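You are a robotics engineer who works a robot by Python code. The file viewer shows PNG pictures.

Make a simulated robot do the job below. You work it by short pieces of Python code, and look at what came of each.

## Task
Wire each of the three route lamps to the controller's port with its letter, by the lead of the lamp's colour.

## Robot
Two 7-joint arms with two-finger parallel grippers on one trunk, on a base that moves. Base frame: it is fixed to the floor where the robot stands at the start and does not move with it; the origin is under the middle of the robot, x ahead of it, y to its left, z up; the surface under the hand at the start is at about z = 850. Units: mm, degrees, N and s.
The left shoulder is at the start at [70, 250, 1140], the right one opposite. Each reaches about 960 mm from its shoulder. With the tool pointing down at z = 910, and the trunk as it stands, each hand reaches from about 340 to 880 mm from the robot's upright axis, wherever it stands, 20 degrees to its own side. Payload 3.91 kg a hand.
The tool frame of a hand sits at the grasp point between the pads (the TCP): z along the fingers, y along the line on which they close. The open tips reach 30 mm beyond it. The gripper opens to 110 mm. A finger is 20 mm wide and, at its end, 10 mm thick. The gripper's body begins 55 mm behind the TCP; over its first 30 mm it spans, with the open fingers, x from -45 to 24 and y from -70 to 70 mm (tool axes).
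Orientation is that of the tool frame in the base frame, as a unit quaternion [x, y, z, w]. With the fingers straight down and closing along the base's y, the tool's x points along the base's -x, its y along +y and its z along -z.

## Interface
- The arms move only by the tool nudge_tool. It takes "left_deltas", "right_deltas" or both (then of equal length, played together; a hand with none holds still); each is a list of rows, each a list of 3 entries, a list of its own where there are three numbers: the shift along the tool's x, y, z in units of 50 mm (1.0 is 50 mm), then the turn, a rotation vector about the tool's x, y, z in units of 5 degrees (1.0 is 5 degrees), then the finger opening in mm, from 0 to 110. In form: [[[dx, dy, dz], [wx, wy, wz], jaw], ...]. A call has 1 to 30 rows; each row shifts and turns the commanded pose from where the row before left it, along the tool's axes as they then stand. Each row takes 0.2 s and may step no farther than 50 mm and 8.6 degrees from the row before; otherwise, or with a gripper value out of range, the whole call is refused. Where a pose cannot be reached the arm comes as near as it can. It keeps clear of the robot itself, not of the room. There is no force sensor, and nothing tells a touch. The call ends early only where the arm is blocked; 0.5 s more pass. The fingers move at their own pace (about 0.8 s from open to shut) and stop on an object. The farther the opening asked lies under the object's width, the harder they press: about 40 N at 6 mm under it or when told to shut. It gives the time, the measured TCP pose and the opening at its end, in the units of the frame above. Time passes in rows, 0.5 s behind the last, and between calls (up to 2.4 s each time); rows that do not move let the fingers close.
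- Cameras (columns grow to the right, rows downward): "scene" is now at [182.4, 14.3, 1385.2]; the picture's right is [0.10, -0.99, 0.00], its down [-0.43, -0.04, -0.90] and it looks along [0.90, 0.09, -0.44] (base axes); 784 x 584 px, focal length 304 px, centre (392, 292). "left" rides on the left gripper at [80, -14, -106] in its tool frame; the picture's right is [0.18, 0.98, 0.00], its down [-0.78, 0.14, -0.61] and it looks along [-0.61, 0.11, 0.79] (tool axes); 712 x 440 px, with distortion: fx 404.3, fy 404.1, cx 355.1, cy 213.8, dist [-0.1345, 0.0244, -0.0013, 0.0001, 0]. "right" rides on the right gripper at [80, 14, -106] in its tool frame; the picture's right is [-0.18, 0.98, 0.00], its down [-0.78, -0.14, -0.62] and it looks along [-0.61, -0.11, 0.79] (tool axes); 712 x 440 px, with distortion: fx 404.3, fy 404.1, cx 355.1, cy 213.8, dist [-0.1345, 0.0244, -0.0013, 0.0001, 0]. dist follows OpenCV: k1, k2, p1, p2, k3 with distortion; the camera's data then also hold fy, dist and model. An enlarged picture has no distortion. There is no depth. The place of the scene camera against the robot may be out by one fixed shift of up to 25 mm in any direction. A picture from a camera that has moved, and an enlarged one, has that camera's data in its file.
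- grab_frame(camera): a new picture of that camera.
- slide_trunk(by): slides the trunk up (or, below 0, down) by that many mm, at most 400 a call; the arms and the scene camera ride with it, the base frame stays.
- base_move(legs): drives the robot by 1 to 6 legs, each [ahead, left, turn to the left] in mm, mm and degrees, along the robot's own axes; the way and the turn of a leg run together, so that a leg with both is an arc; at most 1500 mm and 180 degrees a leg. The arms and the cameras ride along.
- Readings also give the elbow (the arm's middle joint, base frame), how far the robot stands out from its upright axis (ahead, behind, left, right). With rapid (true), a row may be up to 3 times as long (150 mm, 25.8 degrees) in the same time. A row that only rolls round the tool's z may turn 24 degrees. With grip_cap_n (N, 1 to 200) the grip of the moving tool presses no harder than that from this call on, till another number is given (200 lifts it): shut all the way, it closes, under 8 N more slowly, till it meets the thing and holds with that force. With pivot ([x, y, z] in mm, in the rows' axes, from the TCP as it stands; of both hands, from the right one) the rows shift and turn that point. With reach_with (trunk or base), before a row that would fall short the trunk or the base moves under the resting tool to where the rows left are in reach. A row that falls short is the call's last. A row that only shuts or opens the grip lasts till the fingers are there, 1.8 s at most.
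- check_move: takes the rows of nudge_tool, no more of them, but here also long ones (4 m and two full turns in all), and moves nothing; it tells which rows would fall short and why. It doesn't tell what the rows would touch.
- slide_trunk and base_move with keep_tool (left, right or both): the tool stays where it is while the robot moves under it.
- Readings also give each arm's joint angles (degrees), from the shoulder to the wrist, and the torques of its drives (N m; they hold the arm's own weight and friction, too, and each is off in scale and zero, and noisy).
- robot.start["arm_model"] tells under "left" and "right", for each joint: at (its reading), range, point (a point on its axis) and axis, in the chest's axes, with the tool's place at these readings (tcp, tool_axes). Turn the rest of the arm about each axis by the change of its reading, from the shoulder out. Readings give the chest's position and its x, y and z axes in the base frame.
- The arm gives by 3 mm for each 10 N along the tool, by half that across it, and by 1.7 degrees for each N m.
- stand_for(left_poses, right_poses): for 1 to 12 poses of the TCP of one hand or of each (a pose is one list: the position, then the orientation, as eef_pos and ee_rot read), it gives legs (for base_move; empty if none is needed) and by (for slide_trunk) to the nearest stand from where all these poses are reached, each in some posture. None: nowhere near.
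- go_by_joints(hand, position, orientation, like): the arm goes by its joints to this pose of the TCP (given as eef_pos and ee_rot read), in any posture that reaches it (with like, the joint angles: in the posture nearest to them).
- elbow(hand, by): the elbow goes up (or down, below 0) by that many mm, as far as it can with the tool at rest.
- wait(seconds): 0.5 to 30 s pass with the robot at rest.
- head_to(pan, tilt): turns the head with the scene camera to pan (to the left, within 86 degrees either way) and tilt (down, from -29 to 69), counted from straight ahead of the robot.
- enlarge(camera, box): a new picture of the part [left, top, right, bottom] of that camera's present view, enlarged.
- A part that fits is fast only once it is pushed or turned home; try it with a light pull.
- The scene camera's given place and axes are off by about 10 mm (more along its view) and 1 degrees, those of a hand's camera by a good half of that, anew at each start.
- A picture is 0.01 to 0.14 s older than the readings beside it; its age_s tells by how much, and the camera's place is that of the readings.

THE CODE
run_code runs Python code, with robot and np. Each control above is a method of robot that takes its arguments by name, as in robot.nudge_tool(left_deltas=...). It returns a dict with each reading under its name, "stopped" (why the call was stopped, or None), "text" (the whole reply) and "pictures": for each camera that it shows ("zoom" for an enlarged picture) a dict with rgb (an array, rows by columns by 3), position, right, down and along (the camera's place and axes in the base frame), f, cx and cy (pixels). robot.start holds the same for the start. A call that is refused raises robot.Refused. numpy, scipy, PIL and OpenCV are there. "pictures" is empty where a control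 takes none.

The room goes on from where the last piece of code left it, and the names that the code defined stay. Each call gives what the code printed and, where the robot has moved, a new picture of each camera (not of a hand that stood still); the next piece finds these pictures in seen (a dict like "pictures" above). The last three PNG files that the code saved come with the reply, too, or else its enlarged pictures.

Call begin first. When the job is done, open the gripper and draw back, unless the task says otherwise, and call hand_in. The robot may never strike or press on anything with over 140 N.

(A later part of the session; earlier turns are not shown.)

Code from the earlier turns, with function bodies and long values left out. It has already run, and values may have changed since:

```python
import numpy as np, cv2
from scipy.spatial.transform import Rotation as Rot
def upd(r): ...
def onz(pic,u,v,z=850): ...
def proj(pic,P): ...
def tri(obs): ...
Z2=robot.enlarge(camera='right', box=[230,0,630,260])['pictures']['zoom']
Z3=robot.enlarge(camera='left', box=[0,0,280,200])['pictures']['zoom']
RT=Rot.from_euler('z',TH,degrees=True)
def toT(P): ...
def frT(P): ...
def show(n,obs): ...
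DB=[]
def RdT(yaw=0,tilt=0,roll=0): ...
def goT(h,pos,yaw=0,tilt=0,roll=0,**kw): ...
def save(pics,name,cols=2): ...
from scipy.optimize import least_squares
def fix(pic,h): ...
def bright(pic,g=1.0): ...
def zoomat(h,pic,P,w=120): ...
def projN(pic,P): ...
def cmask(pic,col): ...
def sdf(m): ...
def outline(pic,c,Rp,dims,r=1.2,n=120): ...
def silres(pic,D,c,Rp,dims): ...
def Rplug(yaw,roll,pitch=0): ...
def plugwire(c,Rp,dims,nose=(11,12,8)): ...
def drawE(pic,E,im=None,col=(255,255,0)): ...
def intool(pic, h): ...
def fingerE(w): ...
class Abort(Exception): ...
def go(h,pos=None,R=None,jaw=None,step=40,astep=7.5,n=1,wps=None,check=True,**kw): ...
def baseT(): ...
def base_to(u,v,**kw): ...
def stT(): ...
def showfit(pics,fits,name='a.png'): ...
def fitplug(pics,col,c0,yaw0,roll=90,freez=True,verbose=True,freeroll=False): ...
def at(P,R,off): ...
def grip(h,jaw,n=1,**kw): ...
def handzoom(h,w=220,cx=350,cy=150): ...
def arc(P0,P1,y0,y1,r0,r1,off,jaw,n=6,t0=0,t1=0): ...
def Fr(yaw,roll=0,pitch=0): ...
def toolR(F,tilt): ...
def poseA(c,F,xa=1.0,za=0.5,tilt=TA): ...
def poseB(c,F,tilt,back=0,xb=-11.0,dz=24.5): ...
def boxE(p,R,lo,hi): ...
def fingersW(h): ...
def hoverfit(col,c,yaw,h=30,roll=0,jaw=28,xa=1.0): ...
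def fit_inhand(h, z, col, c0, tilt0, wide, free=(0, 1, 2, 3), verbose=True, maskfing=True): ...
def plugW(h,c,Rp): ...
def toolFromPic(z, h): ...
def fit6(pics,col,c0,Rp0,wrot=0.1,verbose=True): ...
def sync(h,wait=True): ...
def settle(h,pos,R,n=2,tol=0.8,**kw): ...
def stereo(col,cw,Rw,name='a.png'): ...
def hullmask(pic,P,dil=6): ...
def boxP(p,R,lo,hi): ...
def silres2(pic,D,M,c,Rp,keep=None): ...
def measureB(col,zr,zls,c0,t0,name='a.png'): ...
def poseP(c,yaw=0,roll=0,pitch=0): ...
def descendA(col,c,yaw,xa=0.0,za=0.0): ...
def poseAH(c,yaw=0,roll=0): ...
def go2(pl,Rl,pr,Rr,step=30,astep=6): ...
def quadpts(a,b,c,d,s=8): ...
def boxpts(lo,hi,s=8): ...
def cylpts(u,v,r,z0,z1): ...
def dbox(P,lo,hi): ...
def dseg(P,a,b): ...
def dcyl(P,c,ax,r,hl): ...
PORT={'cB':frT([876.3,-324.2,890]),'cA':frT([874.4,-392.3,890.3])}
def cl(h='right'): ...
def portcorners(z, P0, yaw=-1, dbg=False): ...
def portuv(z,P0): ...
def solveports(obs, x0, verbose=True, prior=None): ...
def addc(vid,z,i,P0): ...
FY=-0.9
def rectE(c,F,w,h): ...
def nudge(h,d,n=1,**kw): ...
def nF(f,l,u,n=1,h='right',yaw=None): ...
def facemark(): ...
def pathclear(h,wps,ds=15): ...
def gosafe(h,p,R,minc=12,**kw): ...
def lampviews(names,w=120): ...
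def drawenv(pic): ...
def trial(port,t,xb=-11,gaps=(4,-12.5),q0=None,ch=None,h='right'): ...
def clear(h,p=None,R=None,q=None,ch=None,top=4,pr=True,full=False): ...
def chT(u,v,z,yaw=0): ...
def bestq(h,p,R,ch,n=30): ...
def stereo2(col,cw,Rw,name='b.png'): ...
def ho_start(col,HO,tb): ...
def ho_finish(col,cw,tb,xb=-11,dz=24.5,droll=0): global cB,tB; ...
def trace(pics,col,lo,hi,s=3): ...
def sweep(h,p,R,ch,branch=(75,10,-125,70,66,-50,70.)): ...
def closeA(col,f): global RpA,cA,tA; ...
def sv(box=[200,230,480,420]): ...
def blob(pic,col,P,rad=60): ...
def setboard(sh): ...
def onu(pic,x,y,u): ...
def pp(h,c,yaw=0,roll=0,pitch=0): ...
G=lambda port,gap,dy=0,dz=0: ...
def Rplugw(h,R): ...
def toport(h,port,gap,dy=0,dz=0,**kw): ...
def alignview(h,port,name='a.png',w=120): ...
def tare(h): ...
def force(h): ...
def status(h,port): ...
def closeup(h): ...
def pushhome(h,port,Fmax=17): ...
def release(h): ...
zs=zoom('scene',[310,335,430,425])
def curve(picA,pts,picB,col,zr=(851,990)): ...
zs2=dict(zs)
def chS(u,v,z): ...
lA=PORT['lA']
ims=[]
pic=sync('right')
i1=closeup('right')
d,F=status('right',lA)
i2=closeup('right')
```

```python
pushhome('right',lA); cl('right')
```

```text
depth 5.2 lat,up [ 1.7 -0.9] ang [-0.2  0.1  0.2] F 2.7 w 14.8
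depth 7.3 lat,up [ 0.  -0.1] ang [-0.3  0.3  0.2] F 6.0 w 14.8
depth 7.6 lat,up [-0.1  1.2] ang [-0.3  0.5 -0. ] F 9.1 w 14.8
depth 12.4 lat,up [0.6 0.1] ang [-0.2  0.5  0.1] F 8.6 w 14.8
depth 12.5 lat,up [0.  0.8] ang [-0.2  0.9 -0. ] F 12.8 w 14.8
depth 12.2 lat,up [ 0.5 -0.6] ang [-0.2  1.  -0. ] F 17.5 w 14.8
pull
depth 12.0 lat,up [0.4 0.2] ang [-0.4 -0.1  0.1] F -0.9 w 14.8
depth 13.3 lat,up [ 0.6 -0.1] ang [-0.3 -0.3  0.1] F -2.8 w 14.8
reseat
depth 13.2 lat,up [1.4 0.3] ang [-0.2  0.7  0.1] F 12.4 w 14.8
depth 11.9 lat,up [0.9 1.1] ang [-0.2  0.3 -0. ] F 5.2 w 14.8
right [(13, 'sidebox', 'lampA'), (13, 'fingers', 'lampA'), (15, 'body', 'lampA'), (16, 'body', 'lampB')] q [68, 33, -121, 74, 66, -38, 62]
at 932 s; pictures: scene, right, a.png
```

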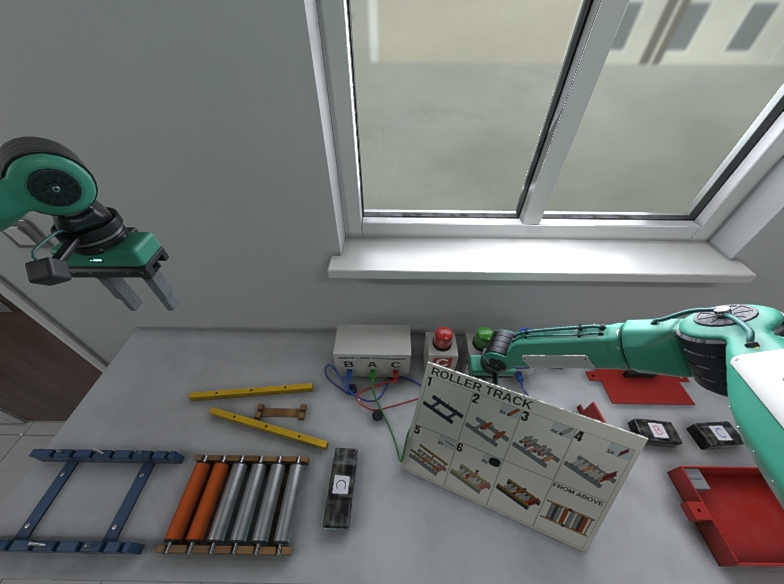

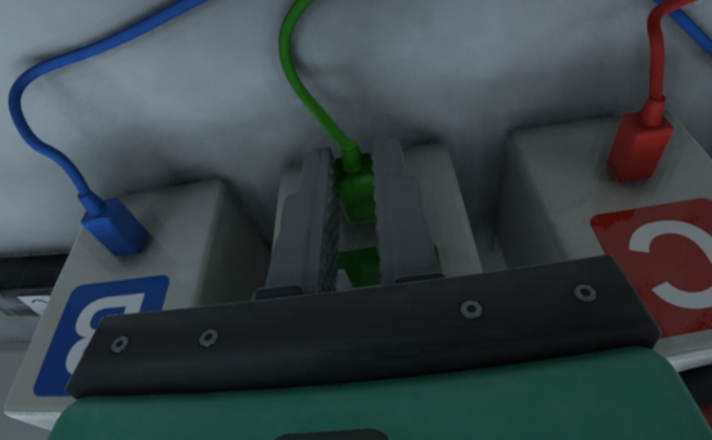

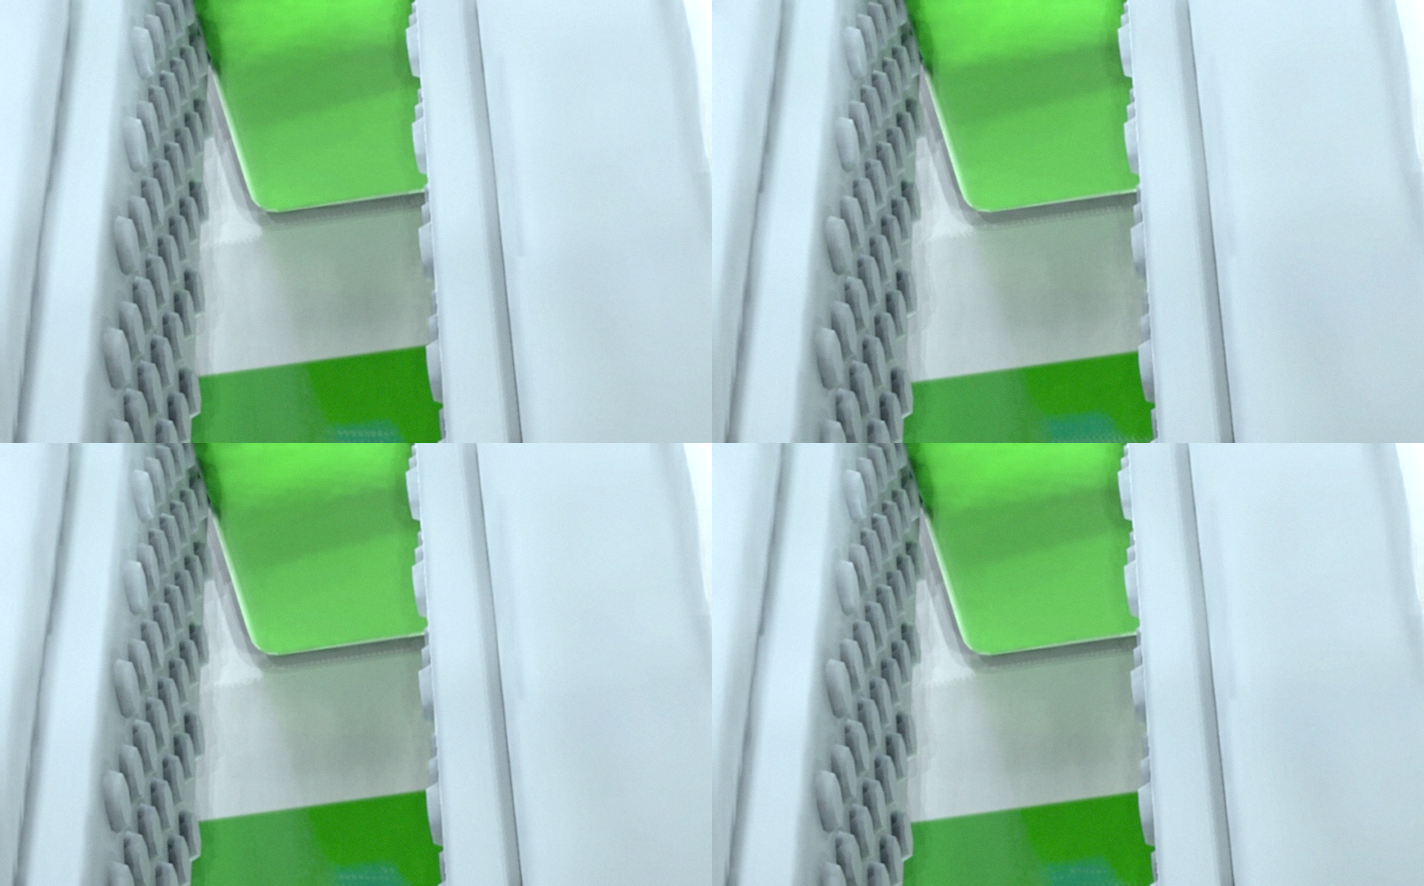

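```python
nF(-1.5,0,0); release('right')
w0=pp('right',G(lA,-9,0,22),FY); w1=pp('right',G(lA,2,-25,40),FY); w2=pp('right',G(lA,5,-72,60),FY); w3=pp('right',G(lA,5,-72,220),FY)
pathclear('right',[w0]); go('right',*w0,step=6)
i0=bright(sync('right'),.7)
gosafe('right',*w1,step=10); i1=bright(sync('right'),.7)
gosafe('right',*w2,step=12); gosafe('right',*w3,step=15)
go('right',*pp('right',G(lA,20,-60,340),FY),step=25)
save([i0,i1],'a.png')
K2=frT([752,-405,862])
pL,RL=frT([770,-345,1010]),RdT(-90,0)
print(pathclear('left',[(frT([770,-300,1200]),RdT(-70,0)),(pL,RL)]))
goT('left',[770,-300,1200],-70,0,step=30); gosafe('left',pL,RL,jaw=80,step=20)
pk1=sync('left'); zk1=zoomat('left',pk1,K2,130); save([bright(zk1,.6)],'b.png',1); stT()
```

```text
worst at [ 837.7 -705.6  936.1] right [(16, 'fingers', 'lampA'), (17, 'sidebox', 'lampA'), (30, 'body', 'lampA')] q [71, 35, -121, 78, 65, -40, 63]
worst at [ 832.4 -717.3  944.9] right [(21, 'fingers', 'lampA'), (22, 'sidebox', 'lampA'), (40, 'body', 'lampA')] q [72, 36, -122, 80, 65, -40, 63]
right [(29, 'fingers', 'lampA'), (34, 'sidebox', 'lampA'), (37, 'cam', 'board')] q [73, 40, -122, 84, 64, -40, 64]
worst at [ 823.6 -761.8  967.7] right [(29, 'fingers', 'lampB'), (30, 'fingers', 'lampA'), (40, 'cam', 'board')] q [74, 43, -122, 84, 66, -40, 60]
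right [(30, 'fingers', 'lampB'), (33, 'fingers', 'lampA'), (41, 'cam', 'board')] q [75, 45, -123, 85, 66, -39, 58]
worst at [ 822.3 -778.2 1022.7] right [(22, 'cam', 'board'), (38, 'fingers', 'lampB'), (41, 'fingers', 'lampA')] q [80, 48, -123, 91, 69, -44, 57]
right [(94, 'fingers', 'lampB'), (103, 'fingers', 'lampA'), (103, 'cam', 'board')] q [91, 55, -120, 101, 74, -54, 55]
worst at [ 770. -345. 1010.] left [(81, 'fingers', 'ctl'), (100, 'body', 'ctl'), (125, 'sidebox', 'board')] q [73, 24, -114, 90, 72, -60, -16]
81.49846624323673
worst at [ 770. -345. 1010.] left [(81, 'fingers', 'ctl'), (100, 'body', 'ctl'), (125, 'sidebox', 'board')] q [74, 24, -115, 90, 73, -60, -16]
left [(81, 'fingers', 'ctl'), (100, 'body', 'ctl'), (124, 'sidebox', 'board')] q [73, 24, -114, 90, 72, -60, -15]
left [ 770.4 -346.6 1009.8] yaw,tilt,roll [-89.9  -0.1   0.1] w 79.7 q [73.4, 23.8, -114.0, 90.2, 72.0, -60.3, -15.1] elbow [ 662.5  -45.6 1390.5]
right [ 808.8 -766.6 1254.3] yaw,tilt,roll [-1.  11.4  0. ] w 28.1 q [103.8, 59.0, -117.3, 110.6, 81.6, -66.1, 53.9] elbow [  520.3 -1021.4  1548. ]
base (array([ 240.8, -437.6]), 9.8) chest z 1506.8 clock 949.8
at 950 s; pictures: scene, right, left, a.png, b.png
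```

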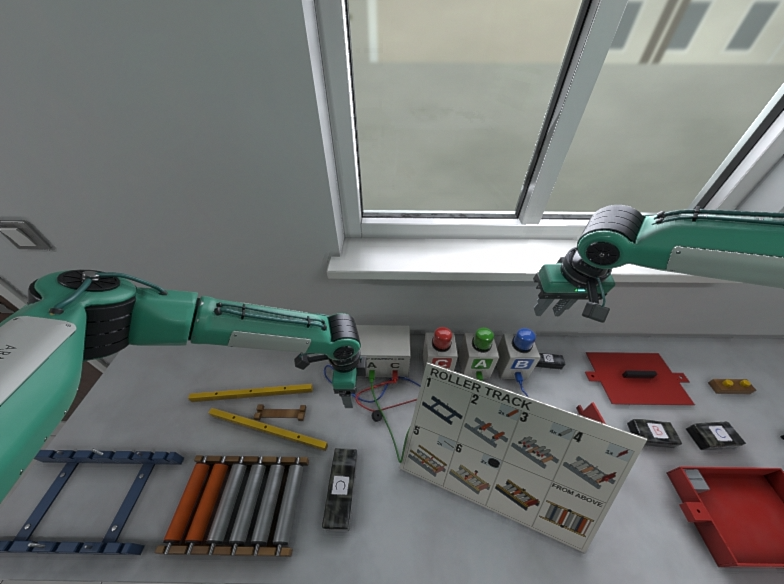

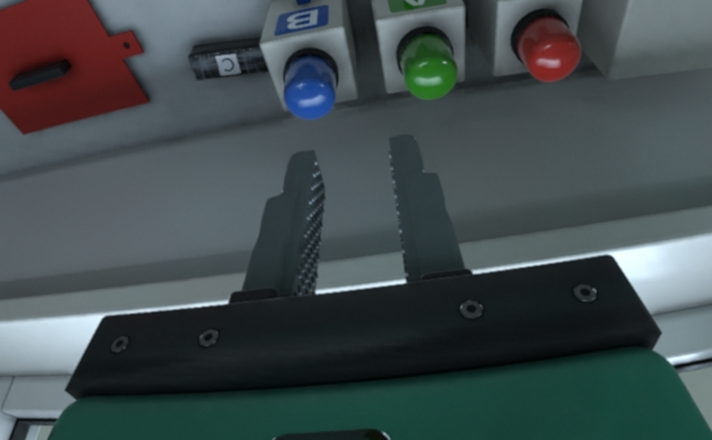

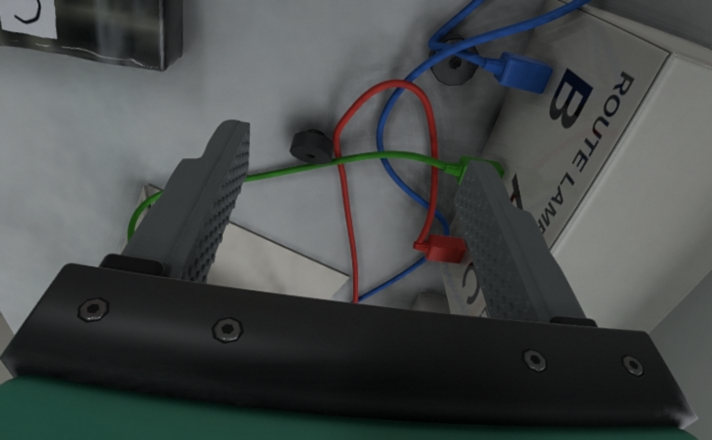

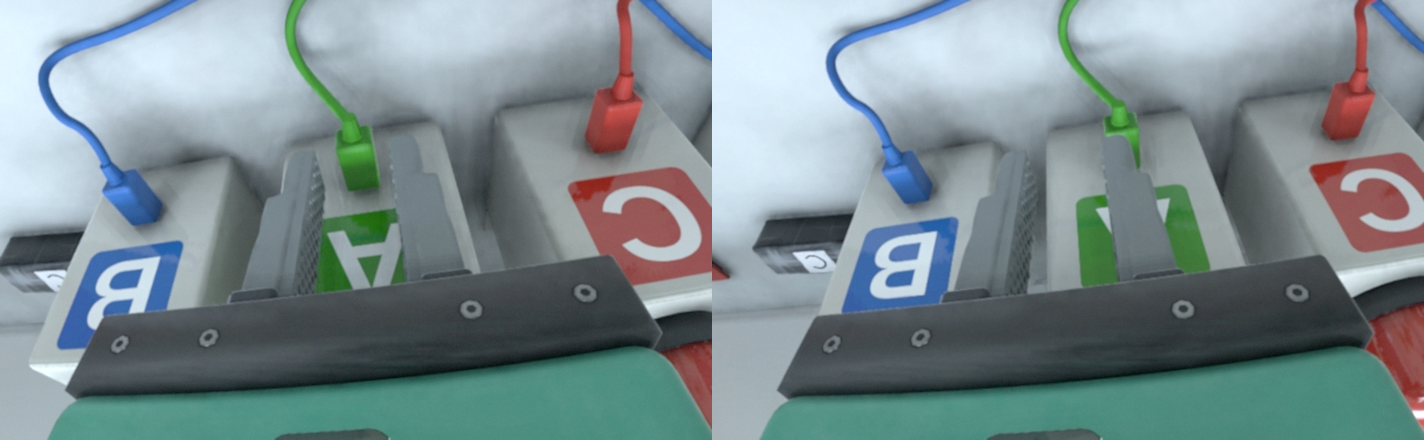

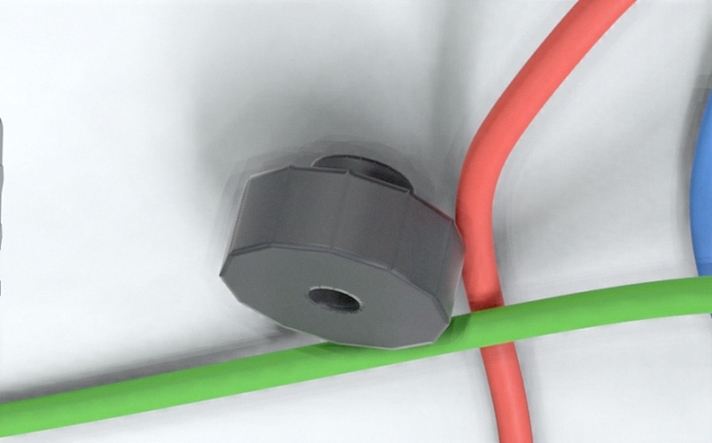

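```python
K1=frT([800,-335,862]); zK1a=zoomat('left',pk1,K1,130)
gosafe('left',frT([735,-385,975]),RdT(-15,0),step=20)
pk2=sync('left'); zk2=zoomat('left',pk2,K2,130); zK1b=zoomat('left',pk2,K1,130)
save([bright(zk1,.5),bright(zk2,.5),bright(zK1a,.5),bright(zK1b,.5)],'a.png')
```

```text
worst at [ 735. -385.  975.] left [(53, 'body', 'board'), (96, 'flange', 'board'), (98, 'fingers', 'board')] q [62, 21, -105, 88, 62, -66, 62]
left [(53, 'body', 'board'), (96, 'flange', 'board'), (97, 'fingers', 'board')] q [63, 21, -106, 89, 63, -66, 63]
at 953 s; pictures: scene, left, a.png
```

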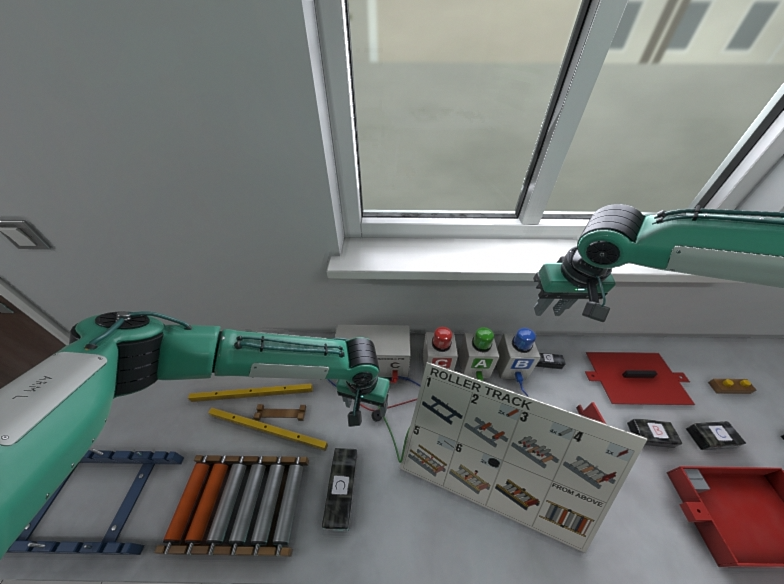

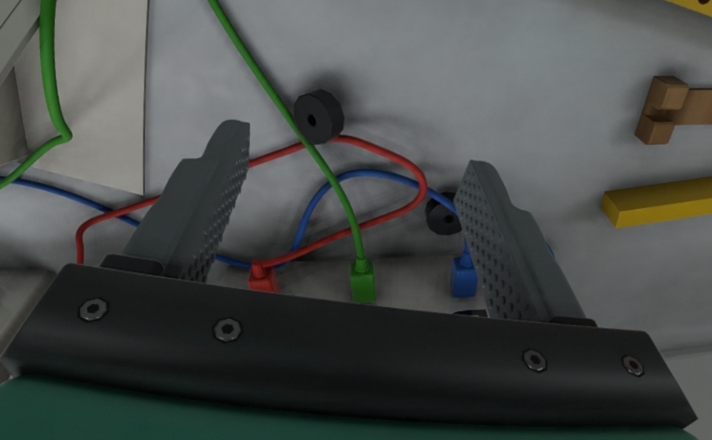

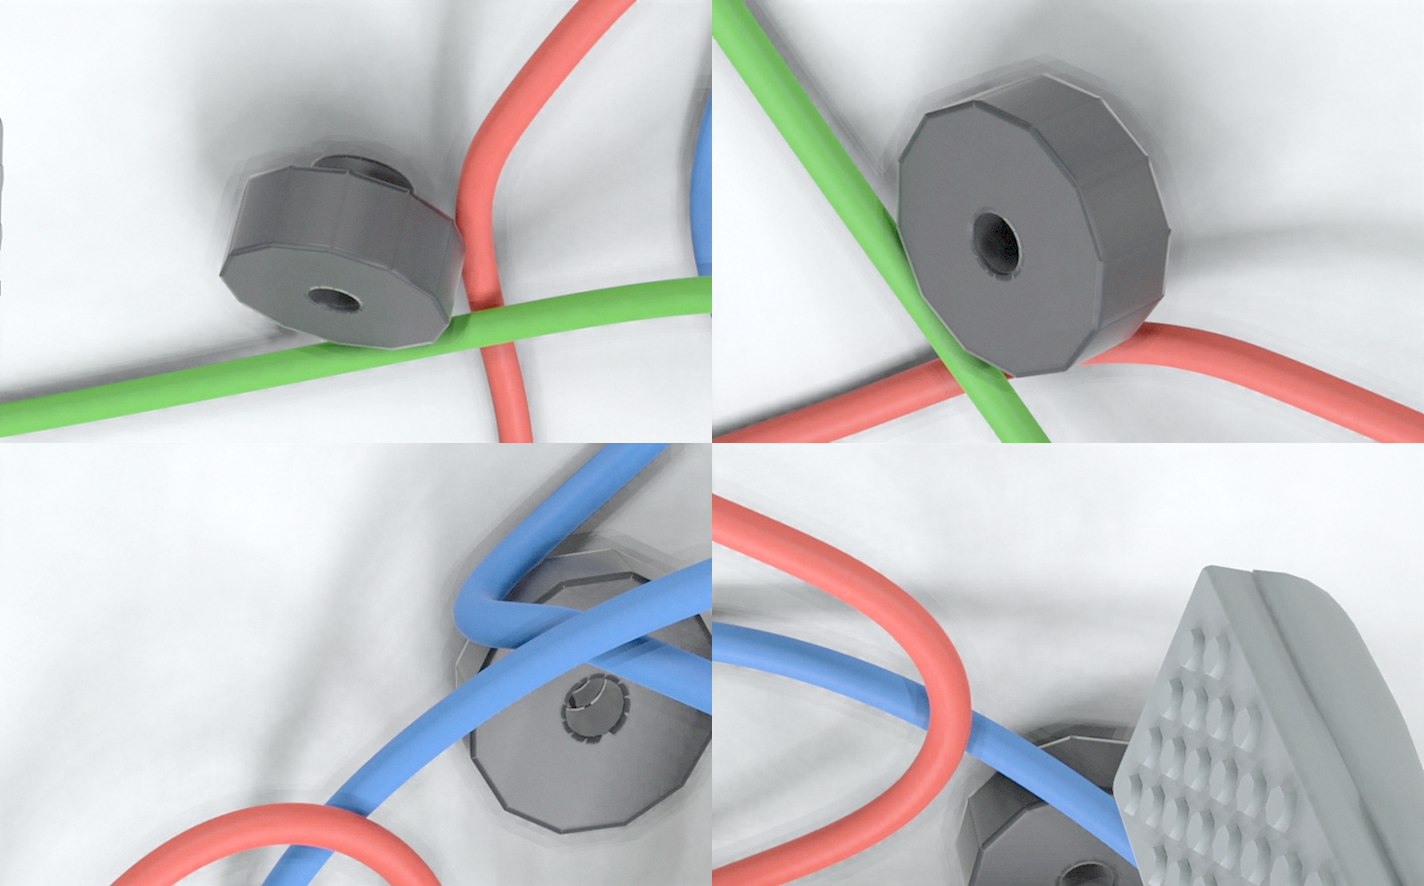

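```python
top1=[(220,275),(231,252),(272,241),(328,247),(389,268),(436,297),(451,323),(434,343),(393,349)]
low1=[(250,179),(292,166),(348,172),(411,194),(454,224),(465,252)]
top2=[(262,101),(215,113),(188,162),(187,232),(306,377),(355,370),(387,327),(392,261),(365,187),(318,128)]
low2=[(333,74),(390,97),(438,160),(458,231),(453,295)]
T0,res=tri([(zk1,334,298),(zk2,286,243)]); print(toT(T0),res)
def knob(x):
    c=x[:3]; R=Rot.from_rotvec([x[3],x[4],0])*Rot.from_euler('z',x[5]); a=np.arange(12)*np.pi/6
    ring=np.c_[np.cos(a),np.sin(a),0*a]*x[6]
    return c+R.apply(ring),c+R.apply(ring-[0,0,x[7]]),R
def resk(x):
    r=[]
    for z,tp,lw,hc,sh in((zk1,top1,low1,(334,298),0*x[8:11]),(zk2,top2,low2,(286,243),x[8:11])):
        A,B,R=knob(x)
        for pts,P in((tp,A),(lw,B)):
            uv=projN(z,P+sh)
            for p in pts:
                d=uv-p; r+=list(d[np.argmin(np.linalg.norm(d,axis=1))])
        r+=list(projN(z,[x[:3]+sh])[0]-hc)
    return np.r_[r,x[8:11]*2]
best=None
for sp in np.arange(0,30,5):
    x0=np.r_[T0,0.65,0.0,np.radians(sp),13,11,0,0,0]
    s=least_squares(resk,x0,loss='soft_l1',f_scale=3)
    if best is None or s.cost<best.cost: best=s
xk=best.x; A,B,Rk=knob(xk); ax=Rk.apply([0,0,1]); axT=RT.inv().apply(ax)
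print('top centre',toT(xk[:3]),'R,H',xk[6:8],'tilt',np.degrees(np.arccos(ax[2])),'dir',np.degrees(np.arctan2(axT[1],axT[0])),'spin(base)',np.degrees(xk[5])%30,'lowest',B[:,2].min(),'rms',np.sqrt(np.mean(best.fun**2)),xk[8:])
def kE(A,B): return [(A[i],A[i-1]) for i in range(12)]+[(B[i],B[i-1]) for i in range(12)]+[(A[i],B[i]) for i in range(12)]
ims=[drawE(zk1,kE(A,B),np.ascontiguousarray(bright(zk1,.5))),drawE(zk2,kE(A+xk[8:],B+xk[8:]),np.ascontiguousarray(bright(zk2,.5)))]
save(ims,'a.png')
print(show('K1 top',[(zK1a,596,706-443+0),(zK1b,1090-712,878-443)]))
crop=cv2.resize(bright(zs,.5)[450:575,355:480],None,fx=5,fy=5,interpolation=cv2.INTER_CUBIC); save([crop],'b.png',1)
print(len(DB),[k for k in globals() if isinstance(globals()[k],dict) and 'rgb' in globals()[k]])
```

```text
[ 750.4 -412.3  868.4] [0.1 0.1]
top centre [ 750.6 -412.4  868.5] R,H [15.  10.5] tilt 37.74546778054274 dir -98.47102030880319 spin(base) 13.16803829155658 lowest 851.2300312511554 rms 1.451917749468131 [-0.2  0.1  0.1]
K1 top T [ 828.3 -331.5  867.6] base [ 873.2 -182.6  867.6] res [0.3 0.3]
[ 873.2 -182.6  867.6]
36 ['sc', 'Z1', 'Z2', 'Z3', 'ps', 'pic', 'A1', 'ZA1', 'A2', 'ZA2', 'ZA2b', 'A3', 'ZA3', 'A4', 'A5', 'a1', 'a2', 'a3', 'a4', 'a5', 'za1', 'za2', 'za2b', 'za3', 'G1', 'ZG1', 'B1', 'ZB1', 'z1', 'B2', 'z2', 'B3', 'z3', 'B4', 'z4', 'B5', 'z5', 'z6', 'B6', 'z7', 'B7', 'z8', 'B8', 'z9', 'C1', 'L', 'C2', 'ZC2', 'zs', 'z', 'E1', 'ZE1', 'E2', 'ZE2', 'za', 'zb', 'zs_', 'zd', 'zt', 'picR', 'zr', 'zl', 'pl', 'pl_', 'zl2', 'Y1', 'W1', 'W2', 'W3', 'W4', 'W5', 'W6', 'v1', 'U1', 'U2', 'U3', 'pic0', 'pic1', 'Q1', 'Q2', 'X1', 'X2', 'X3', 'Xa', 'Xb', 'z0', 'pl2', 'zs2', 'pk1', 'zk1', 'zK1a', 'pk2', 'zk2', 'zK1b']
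at 953 s; pictures: a.png, b.png
```

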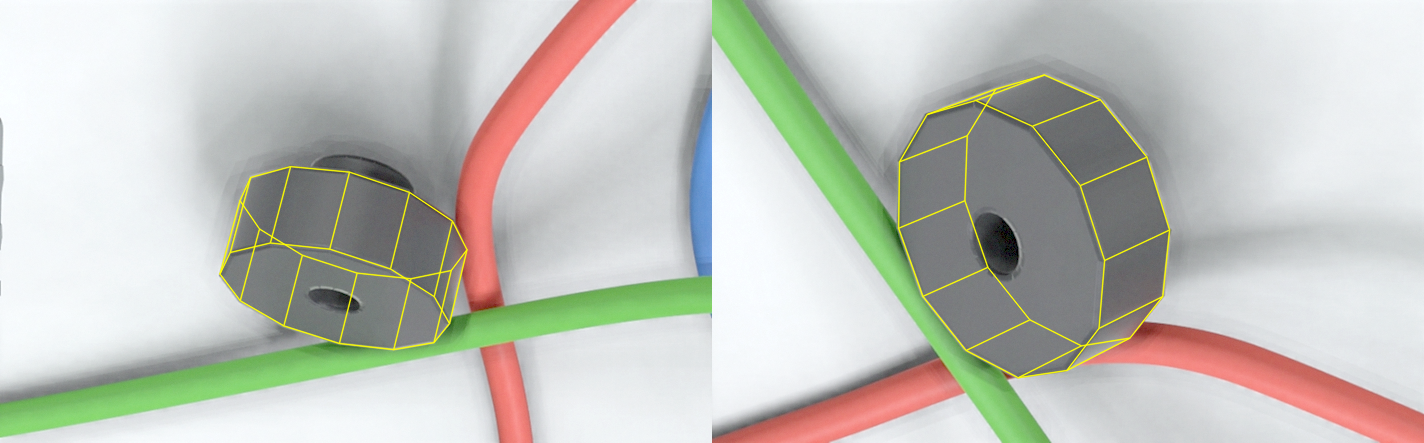

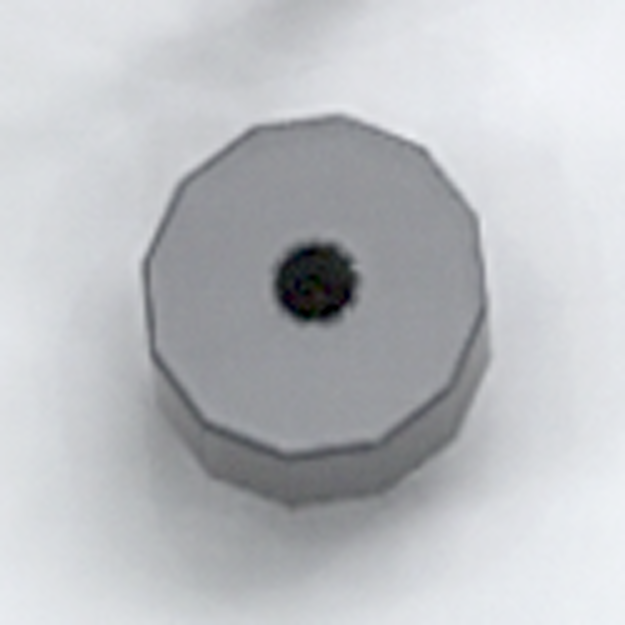

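```python
V=np.array([(338,115),(425,148),(478,217),(487,303),(380,443),(290,457),(205,425),(152,353),(144,265),(180,186),(252,128)])/5+[355,450]
P=np.array([onz(zs2,x,y,867.6) for x,y in V]); c=onz(zs2,316/5+355,283/5+450,867.6)
a=np.degrees(np.arctan2(*(P-c)[:,1::-1].T))%30; print(toT(c),a,np.degrees(np.angle(np.exp(1j*np.radians(a*12)).mean()))/12%30, np.linalg.norm(P-c,axis=1))
print('K1 by same picture',toT(onz(zs2,275,348,867.6)))
st=robot.start['pictures']['scene']
print(proj(st,c),proj(st,frT([828.3,-331.5,867.6])))
for n in['Z1','Z2','Z3','sc']:
    z=globals()[n]; print(n,z['position'],z['f'],proj(z,c),proj(z,frT([828.3,-331.5,867.6])))
im=np.ascontiguousarray(st['rgb'].copy())
for Q in(c,frT([828.3,-331.5,867.6])):
    u,v=proj(st,Q); cv2.circle(im,(int(u),int(v)),1,(255,255,0),-1)
u,v=proj(st,c).astype(int)
save([cv2.resize(im[v-70:v+50,u-100:u+80],None,fx=5,fy=5,interpolation=cv2.INTER_CUBIC)],'a.png',1); save([st['rgb']],'b.png',1)
```

```text
[ 757.9 -398.5  867.6] [4.5 2.5 2.6 3.3 3.3 3.5 3.4 3.6 4.  5.  3.9] 3.6009234998188937 [14.8 14.9 15.  14.9 14.9 15.  15.2 15.1 15.  14.8 14.9]
K1 by same picture [ 830.9 -330.7  867.6]
[525.3 372.4] [489.3 356.2]
Z1 [ 232.  -345.8 1651.4] 852.6 [145.4 281.6] [ 88.1 233.7]
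Z2 [ 512.4 -617.8 1596.3] 623.0 [515.3 194. ] [564.  236.8]
Z3 [ 447.7   70.  1607.6] 764.0 [356.7 182.2] [439.2 263.6]
sc [ 330.5  174.4 1699.3] 304.5 [570.7 396.5] [539.  374.4]
at 953 s; pictures: a.png, b.png
```

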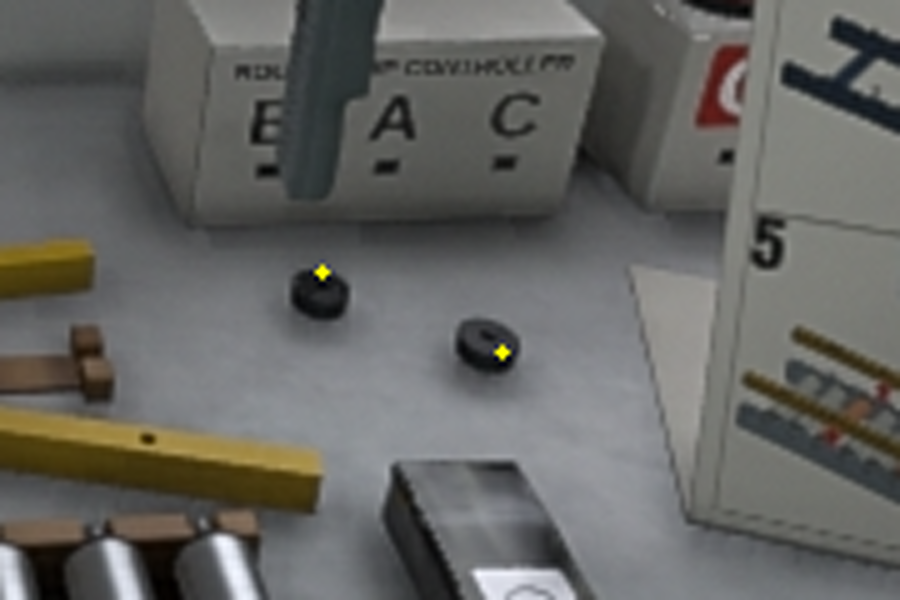

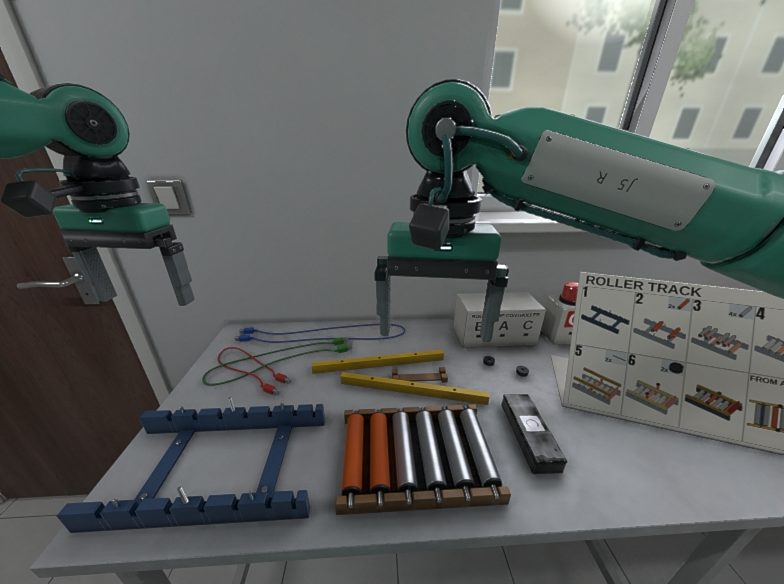

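```python
ims=[]
for n in['Z1','Z2','Z3']:
    z=globals()[n]; im=np.ascontiguousarray(bright(z,.8))
    for Q in(PORT['cB'],PORT['cA'],PORT['cC'],frT([757.9,-398.5,867.6]),frT([828.3,-331.5,867.6])):
        u,v=proj(z,Q); cv2.circle(im,(int(u),int(v)),2,(255,255,0),-1)
    ims.append(im); print(n,[proj(z,PORT[k]).round(1).tolist() for k in('cB','cA','cC')])
save(ims,'a.png')
print([proj(st,PORT[k]).round(1).tolist() for k in('cB','cA','cC','lC')])
u0,v0=proj(st,c).astype(int); print(u0-100,v0-70)
print([(i,d['h'],toT(d['p']).round().tolist()) for i,d in enumerate(DB)])
```

```text
Z1 [[82.6, 191.2], [138.6, 191.7], [194.7, 192.2]]
Z2 [[572.5, 276.8], [518.1, 284.5], [464.6, 292.0]]
Z3 [[443.5, 316.9], [374.2, 305.2], [303.5, 293.4]]
[[481.8, 339.2], [505.4, 338.4], [528.8, 337.6], [573.7, 335.9]]
425 302
[(0, 'right', [598.0, -698.0, 1400.0]), (1, 'right', [702.0, -682.0, 1350.0]), (2, 'right', [760.0, -560.0, 1331.0]), (3, 'right', [728.0, -755.0, 1329.0]), (4, 'right', [560.0, -639.0, 1300.0]), (5, 'right', [479.0, -760.0, 1251.0]), (6, 'right', [562.0, -479.0, 1301.0]), (7, 'right', [620.0, -381.0, 1249.0]), (8, 'right', [599.0, -380.0, 1301.0]), (9, 'right', [521.0, -650.0, 1449.0]), (10, 'left', [603.0, -200.0, 1299.0]), (11, 'left', [619.0, -221.0, 1280.0]), (12, 'left', [621.0, -219.0, 1279.0]), (13, 'left', [623.0, -221.0, 1276.0]), (14, 'left', [620.0, -98.0, 1200.0]), (15, 'left', [620.0, -1.0, 1300.0]), (16, 'left', [720.0, -299.0, 1002.0]), (17, 'left', [791.0, -328.0, 949.0]), (18, 'left', [792.0, -371.0, 1049.0]), (19, 'left', [830.0, -399.0, 1160.0]), (20, 'left', [830.0, -409.0, 1250.0]), (21, 'left', [758.0, 228.0, 1099.0]), (22, 'left', [761.0, 230.0, 962.0]), (23, 'left', [789.0, 168.0, 939.0]), (24, 'left', [811.0, 217.0, 915.0]), (25, 'left', [774.0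, 230.0, 916.0]), (26, 'left', [765.0, 181.0, 915.0]), (27, 'left', [848.0, 60.0, 961.0]), (28, 'left', [899.0, 369.0, 952.0]), (29, 'right', [480.0, -402.0, 1151.0]), (30, 'left', [901.0, 370.0, 979.0]), (31, 'left', [954.0, 349.0, 950.0]), (32, 'left', [949.0, 270.0, 958.0]), (33, 'right', [823.0, -741.0, 1221.0]), (34, 'right', [829.0, -701.0, 1200.0]), (35, 'right', [810.0, -790.0, 1199.0])]
at 953 s; pictures: a.png
```

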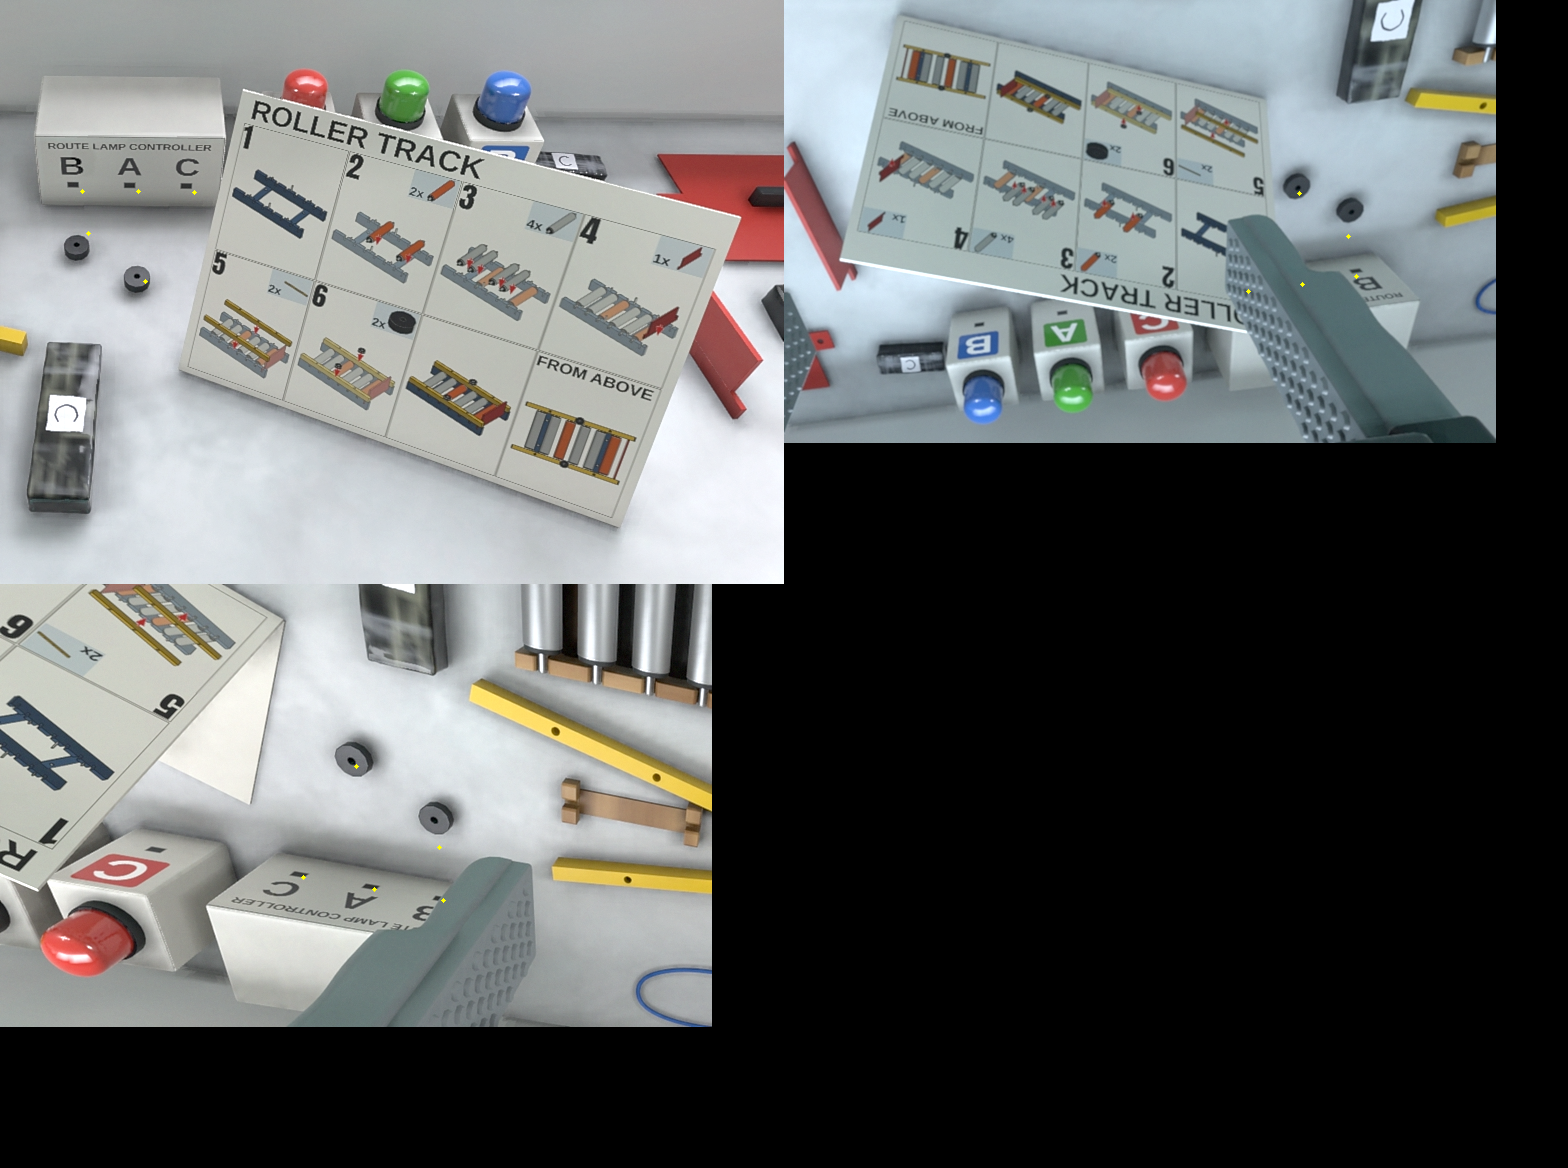

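```python
print(toT(onz(Z2,566,211,867.6)),toT(onz(Z3,434,236,867.6)),toT(onz(Z2,513,188,867.6)),toT(onz(Z3,352,178,867.6)))
K1o=frT([799,-330,867.6]); K2o=frT([755,-399,867.6]); ims=[]; info=[]
for i in(7,8,10,11,14,16,17,18,29):
    pic=fix(DB[i]['pic'],DB[i]['h'])
    for nm,Q in(('K1',K1o),('K2',K2o)):
        if (Q-pic['position'])@pic['along']<50: continue
        u,v=proj(pic,Q); d=np.linalg.norm(Q-pic['position'])
        if 20<u<690 and 20<v<420 and d<420:
            w=int(26*404/d); x0=max(0,int(u)-w); y0=max(0,int(v)-w)
            cr=bright(pic,.5)[y0:int(v)+w,x0:int(u)+w]; sc_=380/(2*w)
            ims.append(cv2.resize(cr,None,fx=sc_,fy=sc_,interpolation=cv2.INTER_CUBIC)); info.append((i,nm,round(d),x0,y0,round(sc_,3)))
print(info); save(ims,'a.png',4)
```

```text
[ 792.3 -334.3  867.6] [ 799.4 -333.   867.6] [ 749.6 -402.   867.6] [ 754.7 -402.2  867.6]
[(16, 'K1', 276, 287, 45, 5.0), (16, 'K2', 266, 165, 0, 4.872), (17, 'K1', 182, 318, 0, 3.333)]
at 953 s; pictures: a.png
```

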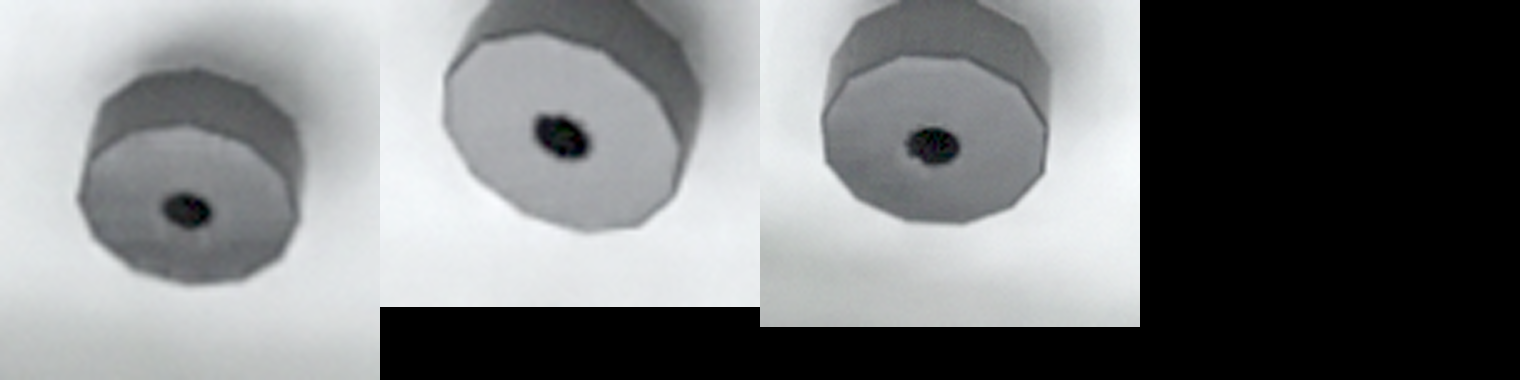

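```python
def spin(pic,V,hc,z=867.6):
    P=np.array([onz(pic,x,y,z) for x,y in V]); c=onz(pic,*hc,z)
    a=np.degrees(np.arctan2(*(P-c)[:,1::-1].T))
    print(toT(c),'spin',round(np.degrees(np.angle(np.exp(1j*np.radians(a*12)).mean()))/12%30,1),'each',(a%30).round(),'r',np.linalg.norm(P-c,axis=1).round(1))
    return c
p16=fix(DB[16]['pic'],'left'); p17=fix(DB[17]['pic'],'left')
cv=lambda V,off,x0,y0,s:(np.array(V,float)-[off,0])/s+[x0,y0]
spin(p16,cv([(186,126),(236,137),(279,171),(298,217),(284,259),(245,281),(191,283),(136,270),(93,238),(80,196),(92,158),(134,132)],0,287,45,5),cv((188,211),0,287,45,5))
K1o=spin(p17,cv([(908,54),(971,58),(1022,85),(1046,126),(1044,170),(1014,208),(963,224),(904,220),(854,196),(826,161),(824,119),(849,78)],760,318,0,3.333),cv((933,146),760,318,0,3.333))
K2o=spin(p16,cv([(539,31),(605,51),(657,93),(681,150),(674,198),(641,227),(589,232),(524,213),(469,176),(445,126),(446,76),(479,41)],380,165,0,4.872),cv((561,137),380,165,0,4.872))
K1n=spin(zK1a,np.array([(632,572),(565,583),(472,760),(503,810),(561,832),(629,823),(685,783)])-[0,443],(596,706-443))
pk=fix(seen['left'],'left') if 'left' in seen else None
gosafe('left',frT([790,-345,985]),RdT(-15,0),step=20)
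pk3=sync('left'); zK1c=zoomat('left',pk3,K1n,130); save([bright(zK1c,.5),bright(pk3,.7)],'a.png')
```

```text
[ 802.7 -331.1  867.6] spin 7.0 each [ 7. 12. 13.  9.  7.  9.  8.  6.  4.  2.  4.  4.] r [15.  15.2 14.7 14.7 15.  14.7 13.8 14.2 14.6 14.4 14.8 14.8]
[ 801.1 -331.9  867.6] spin 5.5 each [2. 3. 6. 8. 9. 7. 7. 5. 3. 5. 6. 5.] r [14.8 15.  15.2 14.8 14.7 15.  14.5 14.4 14.4 14.4 14.3 14.7]
[ 757.5 -401.2  867.6] spin 3.4 each [2. 3. 4. 3. 3. 5. 6. 3. 3. 3. 3. 3.] r [15.  15.2 15.3 14.9 15.  15.1 14.6 14.5 15.2 14.6 14.7 14.8]
[ 828.5 -331.7  867.6] spin 14.0 each [14. 13. 15. 13. 13. 15. 14.] r [14.8 14.6 15.1 15.4 15.  15.1 15. ]
worst at [ 748.1 -375.4  978.2] left [(66, 'body', 'board'), (104, 'body', 'ctl'), (105, 'sidebox', 'ctl')] q [64, 22, -106, 88, 65, -65, 60]
left [(68, 'fingers', 'ctl'), (80, 'body', 'ctl'), (87, 'sidebox', 'ctl')] q [65, 24, -104, 84, 67, -64, 53]
at 955 s; pictures: scene, left, a.png
```

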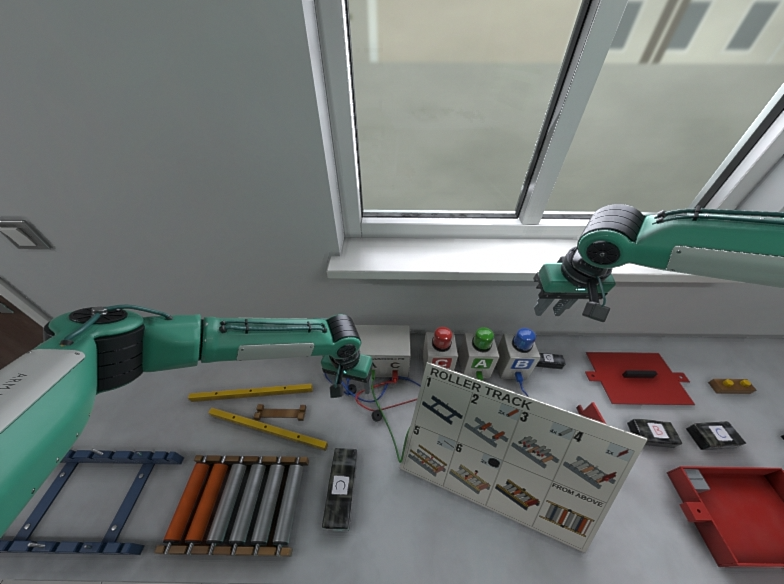

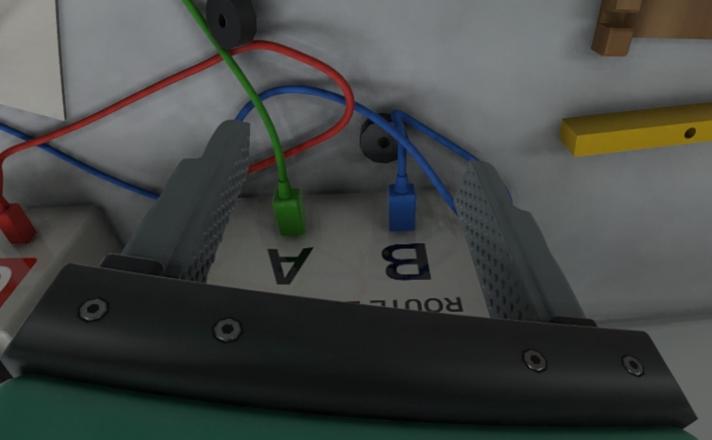

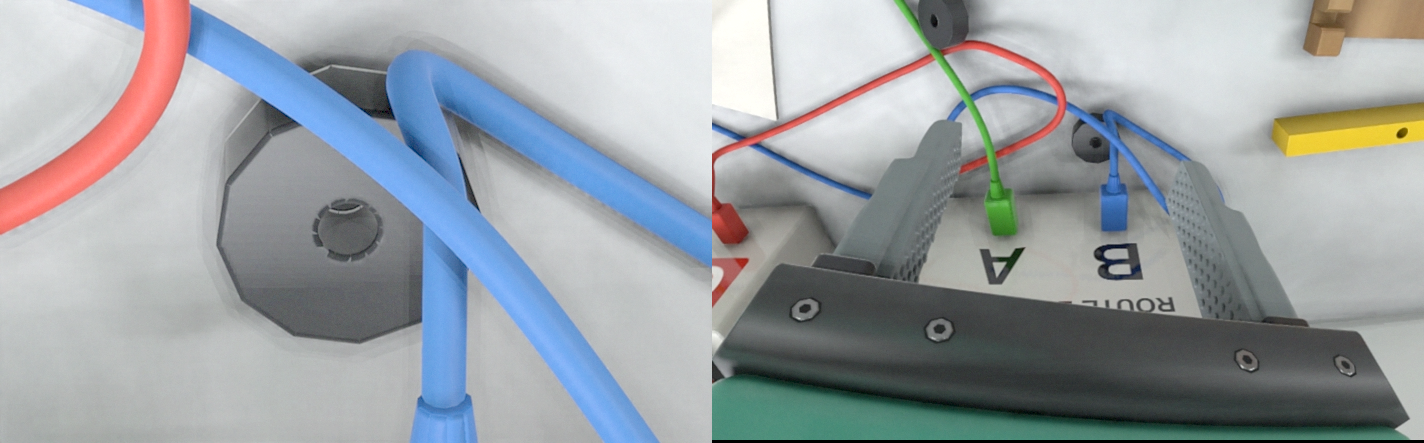

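```python
print('green'); m=cmask(pk2,'green'); pts=[]
for y in (20,50,80,110,135,160,185,210,240):
    xs=np.where(m[y,200:400])[0]
    if len(xs): pts.append((200+xs.mean()+.5,y+.5))
curve(pk2,pts,pk1,'green',zr=(849,900))
print('red'); m=cmask(pk2,'red'); pts=[]
for x in (265,285,330,345,365,385,405):
    ys=np.where(m[100:185,x])[0]
    if len(ys): pts.append((x+.5,100+ys.mean()+.5))
curve(pk2,pts,pk1,'red',zr=(849,900))
Kc=xk[:3]-Rk.apply([0,0,5.25]); print('disc centre',toT(Kc))
for k in range(-2,3):
    a=np.radians(15+30*k-30); n=Rk.apply([np.cos(a),np.sin(a),0]); nT=RT.inv().apply(n)
    print(k,'flat normal az',np.degrees(np.arctan2(nT[1],nT[0])).round(1),'el',np.degrees(np.arcsin(nT[2])).round(1))
```

```text
green
(np.float64(224.5), 20.5) []
(np.float64(243.5), 50.5) [[711.0, -446.0, 856.0]]
(np.float64(263.5), 80.5) [[729.0, -438.0, 857.0]]
(np.float64(284.0), 110.5) [[748.0, -430.0, 858.0]]
(np.float64(300.0), 135.5) [[766.0, -423.0, 855.0], [761.0, -421.0, 866.0]]
(np.float64(319.5), 160.5) [[780.0, -413.0, 862.0]]
(np.float64(336.0), 185.5) [[802.0, -405.0, 859.0], [796.0, -404.0, 868.0]]
(np.float64(349.0), 210.5) [[811.0, -397.0, 874.0]]
(np.float64(358.0), 240.5) [[828.0, -393.0, 884.0]]
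red
(265.5, np.float64(158.0)) [[781.0, -448.0, 853.0]]
(285.5, np.float64(151.0)) [[777.0, -435.0, 853.0]]
(330.5, np.float64(141.0)) [[767.0, -404.0, 863.0]]
(345.5, np.float64(139.0)) [[766.0, -395.0, 864.0]]
(365.5, np.float64(145.0)) [[769.0, -384.0, 868.0]]
(385.5, np.float64(153.5)) [[773.0, -372.0, 872.0]]
(405.5, np.float64(163.0)) [[784.0, -360.0, 866.0]]
disc centre [ 751.1 -409.2  864.3]
-2 flat normal az -66.1 el -33.2
-1 flat normal az -36.0 el -19.7
0 flat normal az -11.1 el -2.1
1 flat normal az 13.2 el 15.9
2 flat normal az 41.7 el 30.7
at 955 s; pictures: none, as the robot has not moved
```

```python
a=np.radians(-15); nK=Rk.apply([np.cos(a),np.sin(a),0])
R0=RdT(-101.1,-8); zt_=R0.apply([0,0,1]); zt_-=nK*(zt_@nK); zt_/=np.linalg.norm(zt_)
RK=Rot.from_matrix(np.c_[np.cross(nK,zt_),nK,zt_]); print(np.degrees((RK.inv()*R0).magnitude()))
pK=at(Kc,RK,[0,0,27.0])
print(pathclear('left',[(frT([750,-395,1000]),RK),(pK+[0,0,35],RK),(pK,RK)]))
gosafe('left',frT([750,-395,990]),RK,jaw=44,step=20)
gosafe('left',pK+[0,0,28],RK,step=15)
pic=sync('left'); z=zoomat('left',pic,Kc,220)
save([drawE(z,kE(A,B),np.ascontiguousarray(bright(z,.5)))],'a.png',1); stT()
```

```text
2.056901353720046
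worst at [ 751.3 -413.1  891.1] left [(33, 'wrist', 'board'), (39, 'sidebox', 'board'), (44, 'flange', 'board')] q [62, 6, -118, 67, 69, -61, -26]
32.82732653630958
worst at [ 750. -395.  990.] left [(62, 'sidebox', 'board'), (73, 'flange', 'board'), (82, 'wrist', 'board')] q [71, 14, -116, 84, 71, -68, -21]
left [(62, 'sidebox', 'board'), (73, 'flange', 'board'), (81, 'wrist', 'board')] q [72, 13, -116, 85, 71, -68, -20]
worst at [ 751.3 -413.1  919.1] left [(38, 'sidebox', 'board'), (42, 'wrist', 'board'), (46, 'flange', 'board')] q [65, 8, -118, 71, 70, -63, -24]
left [(39, 'sidebox', 'board'), (42, 'wrist', 'board'), (46, 'body', 'ctl')] q [65, 8, -118, 72, 70, -63, -23]
left [ 752.2 -411.8  918.3] yaw,tilt,roll [-100.9   -8.3   -2.2] w 43.7 q [65.1, 7.6, -117.9, 72.4, 70.1, -63.0, -23.0] elbow [ 663.8 -154.4 1326.4]
right [ 808.3 -766.8 1253.9] yaw,tilt,roll [-1.  11.4  0. ] w 28.1 q [103.9, 58.9, -117.2, 110.7, 81.7, -66.2, 53.9] elbow [  517.5 -1021.7  1548.2]
base (array([ 240.8, -437.6]), 9.8) chest z 1504.4 clock 959.3
at 959 s; pictures: scene, left, a.png
```

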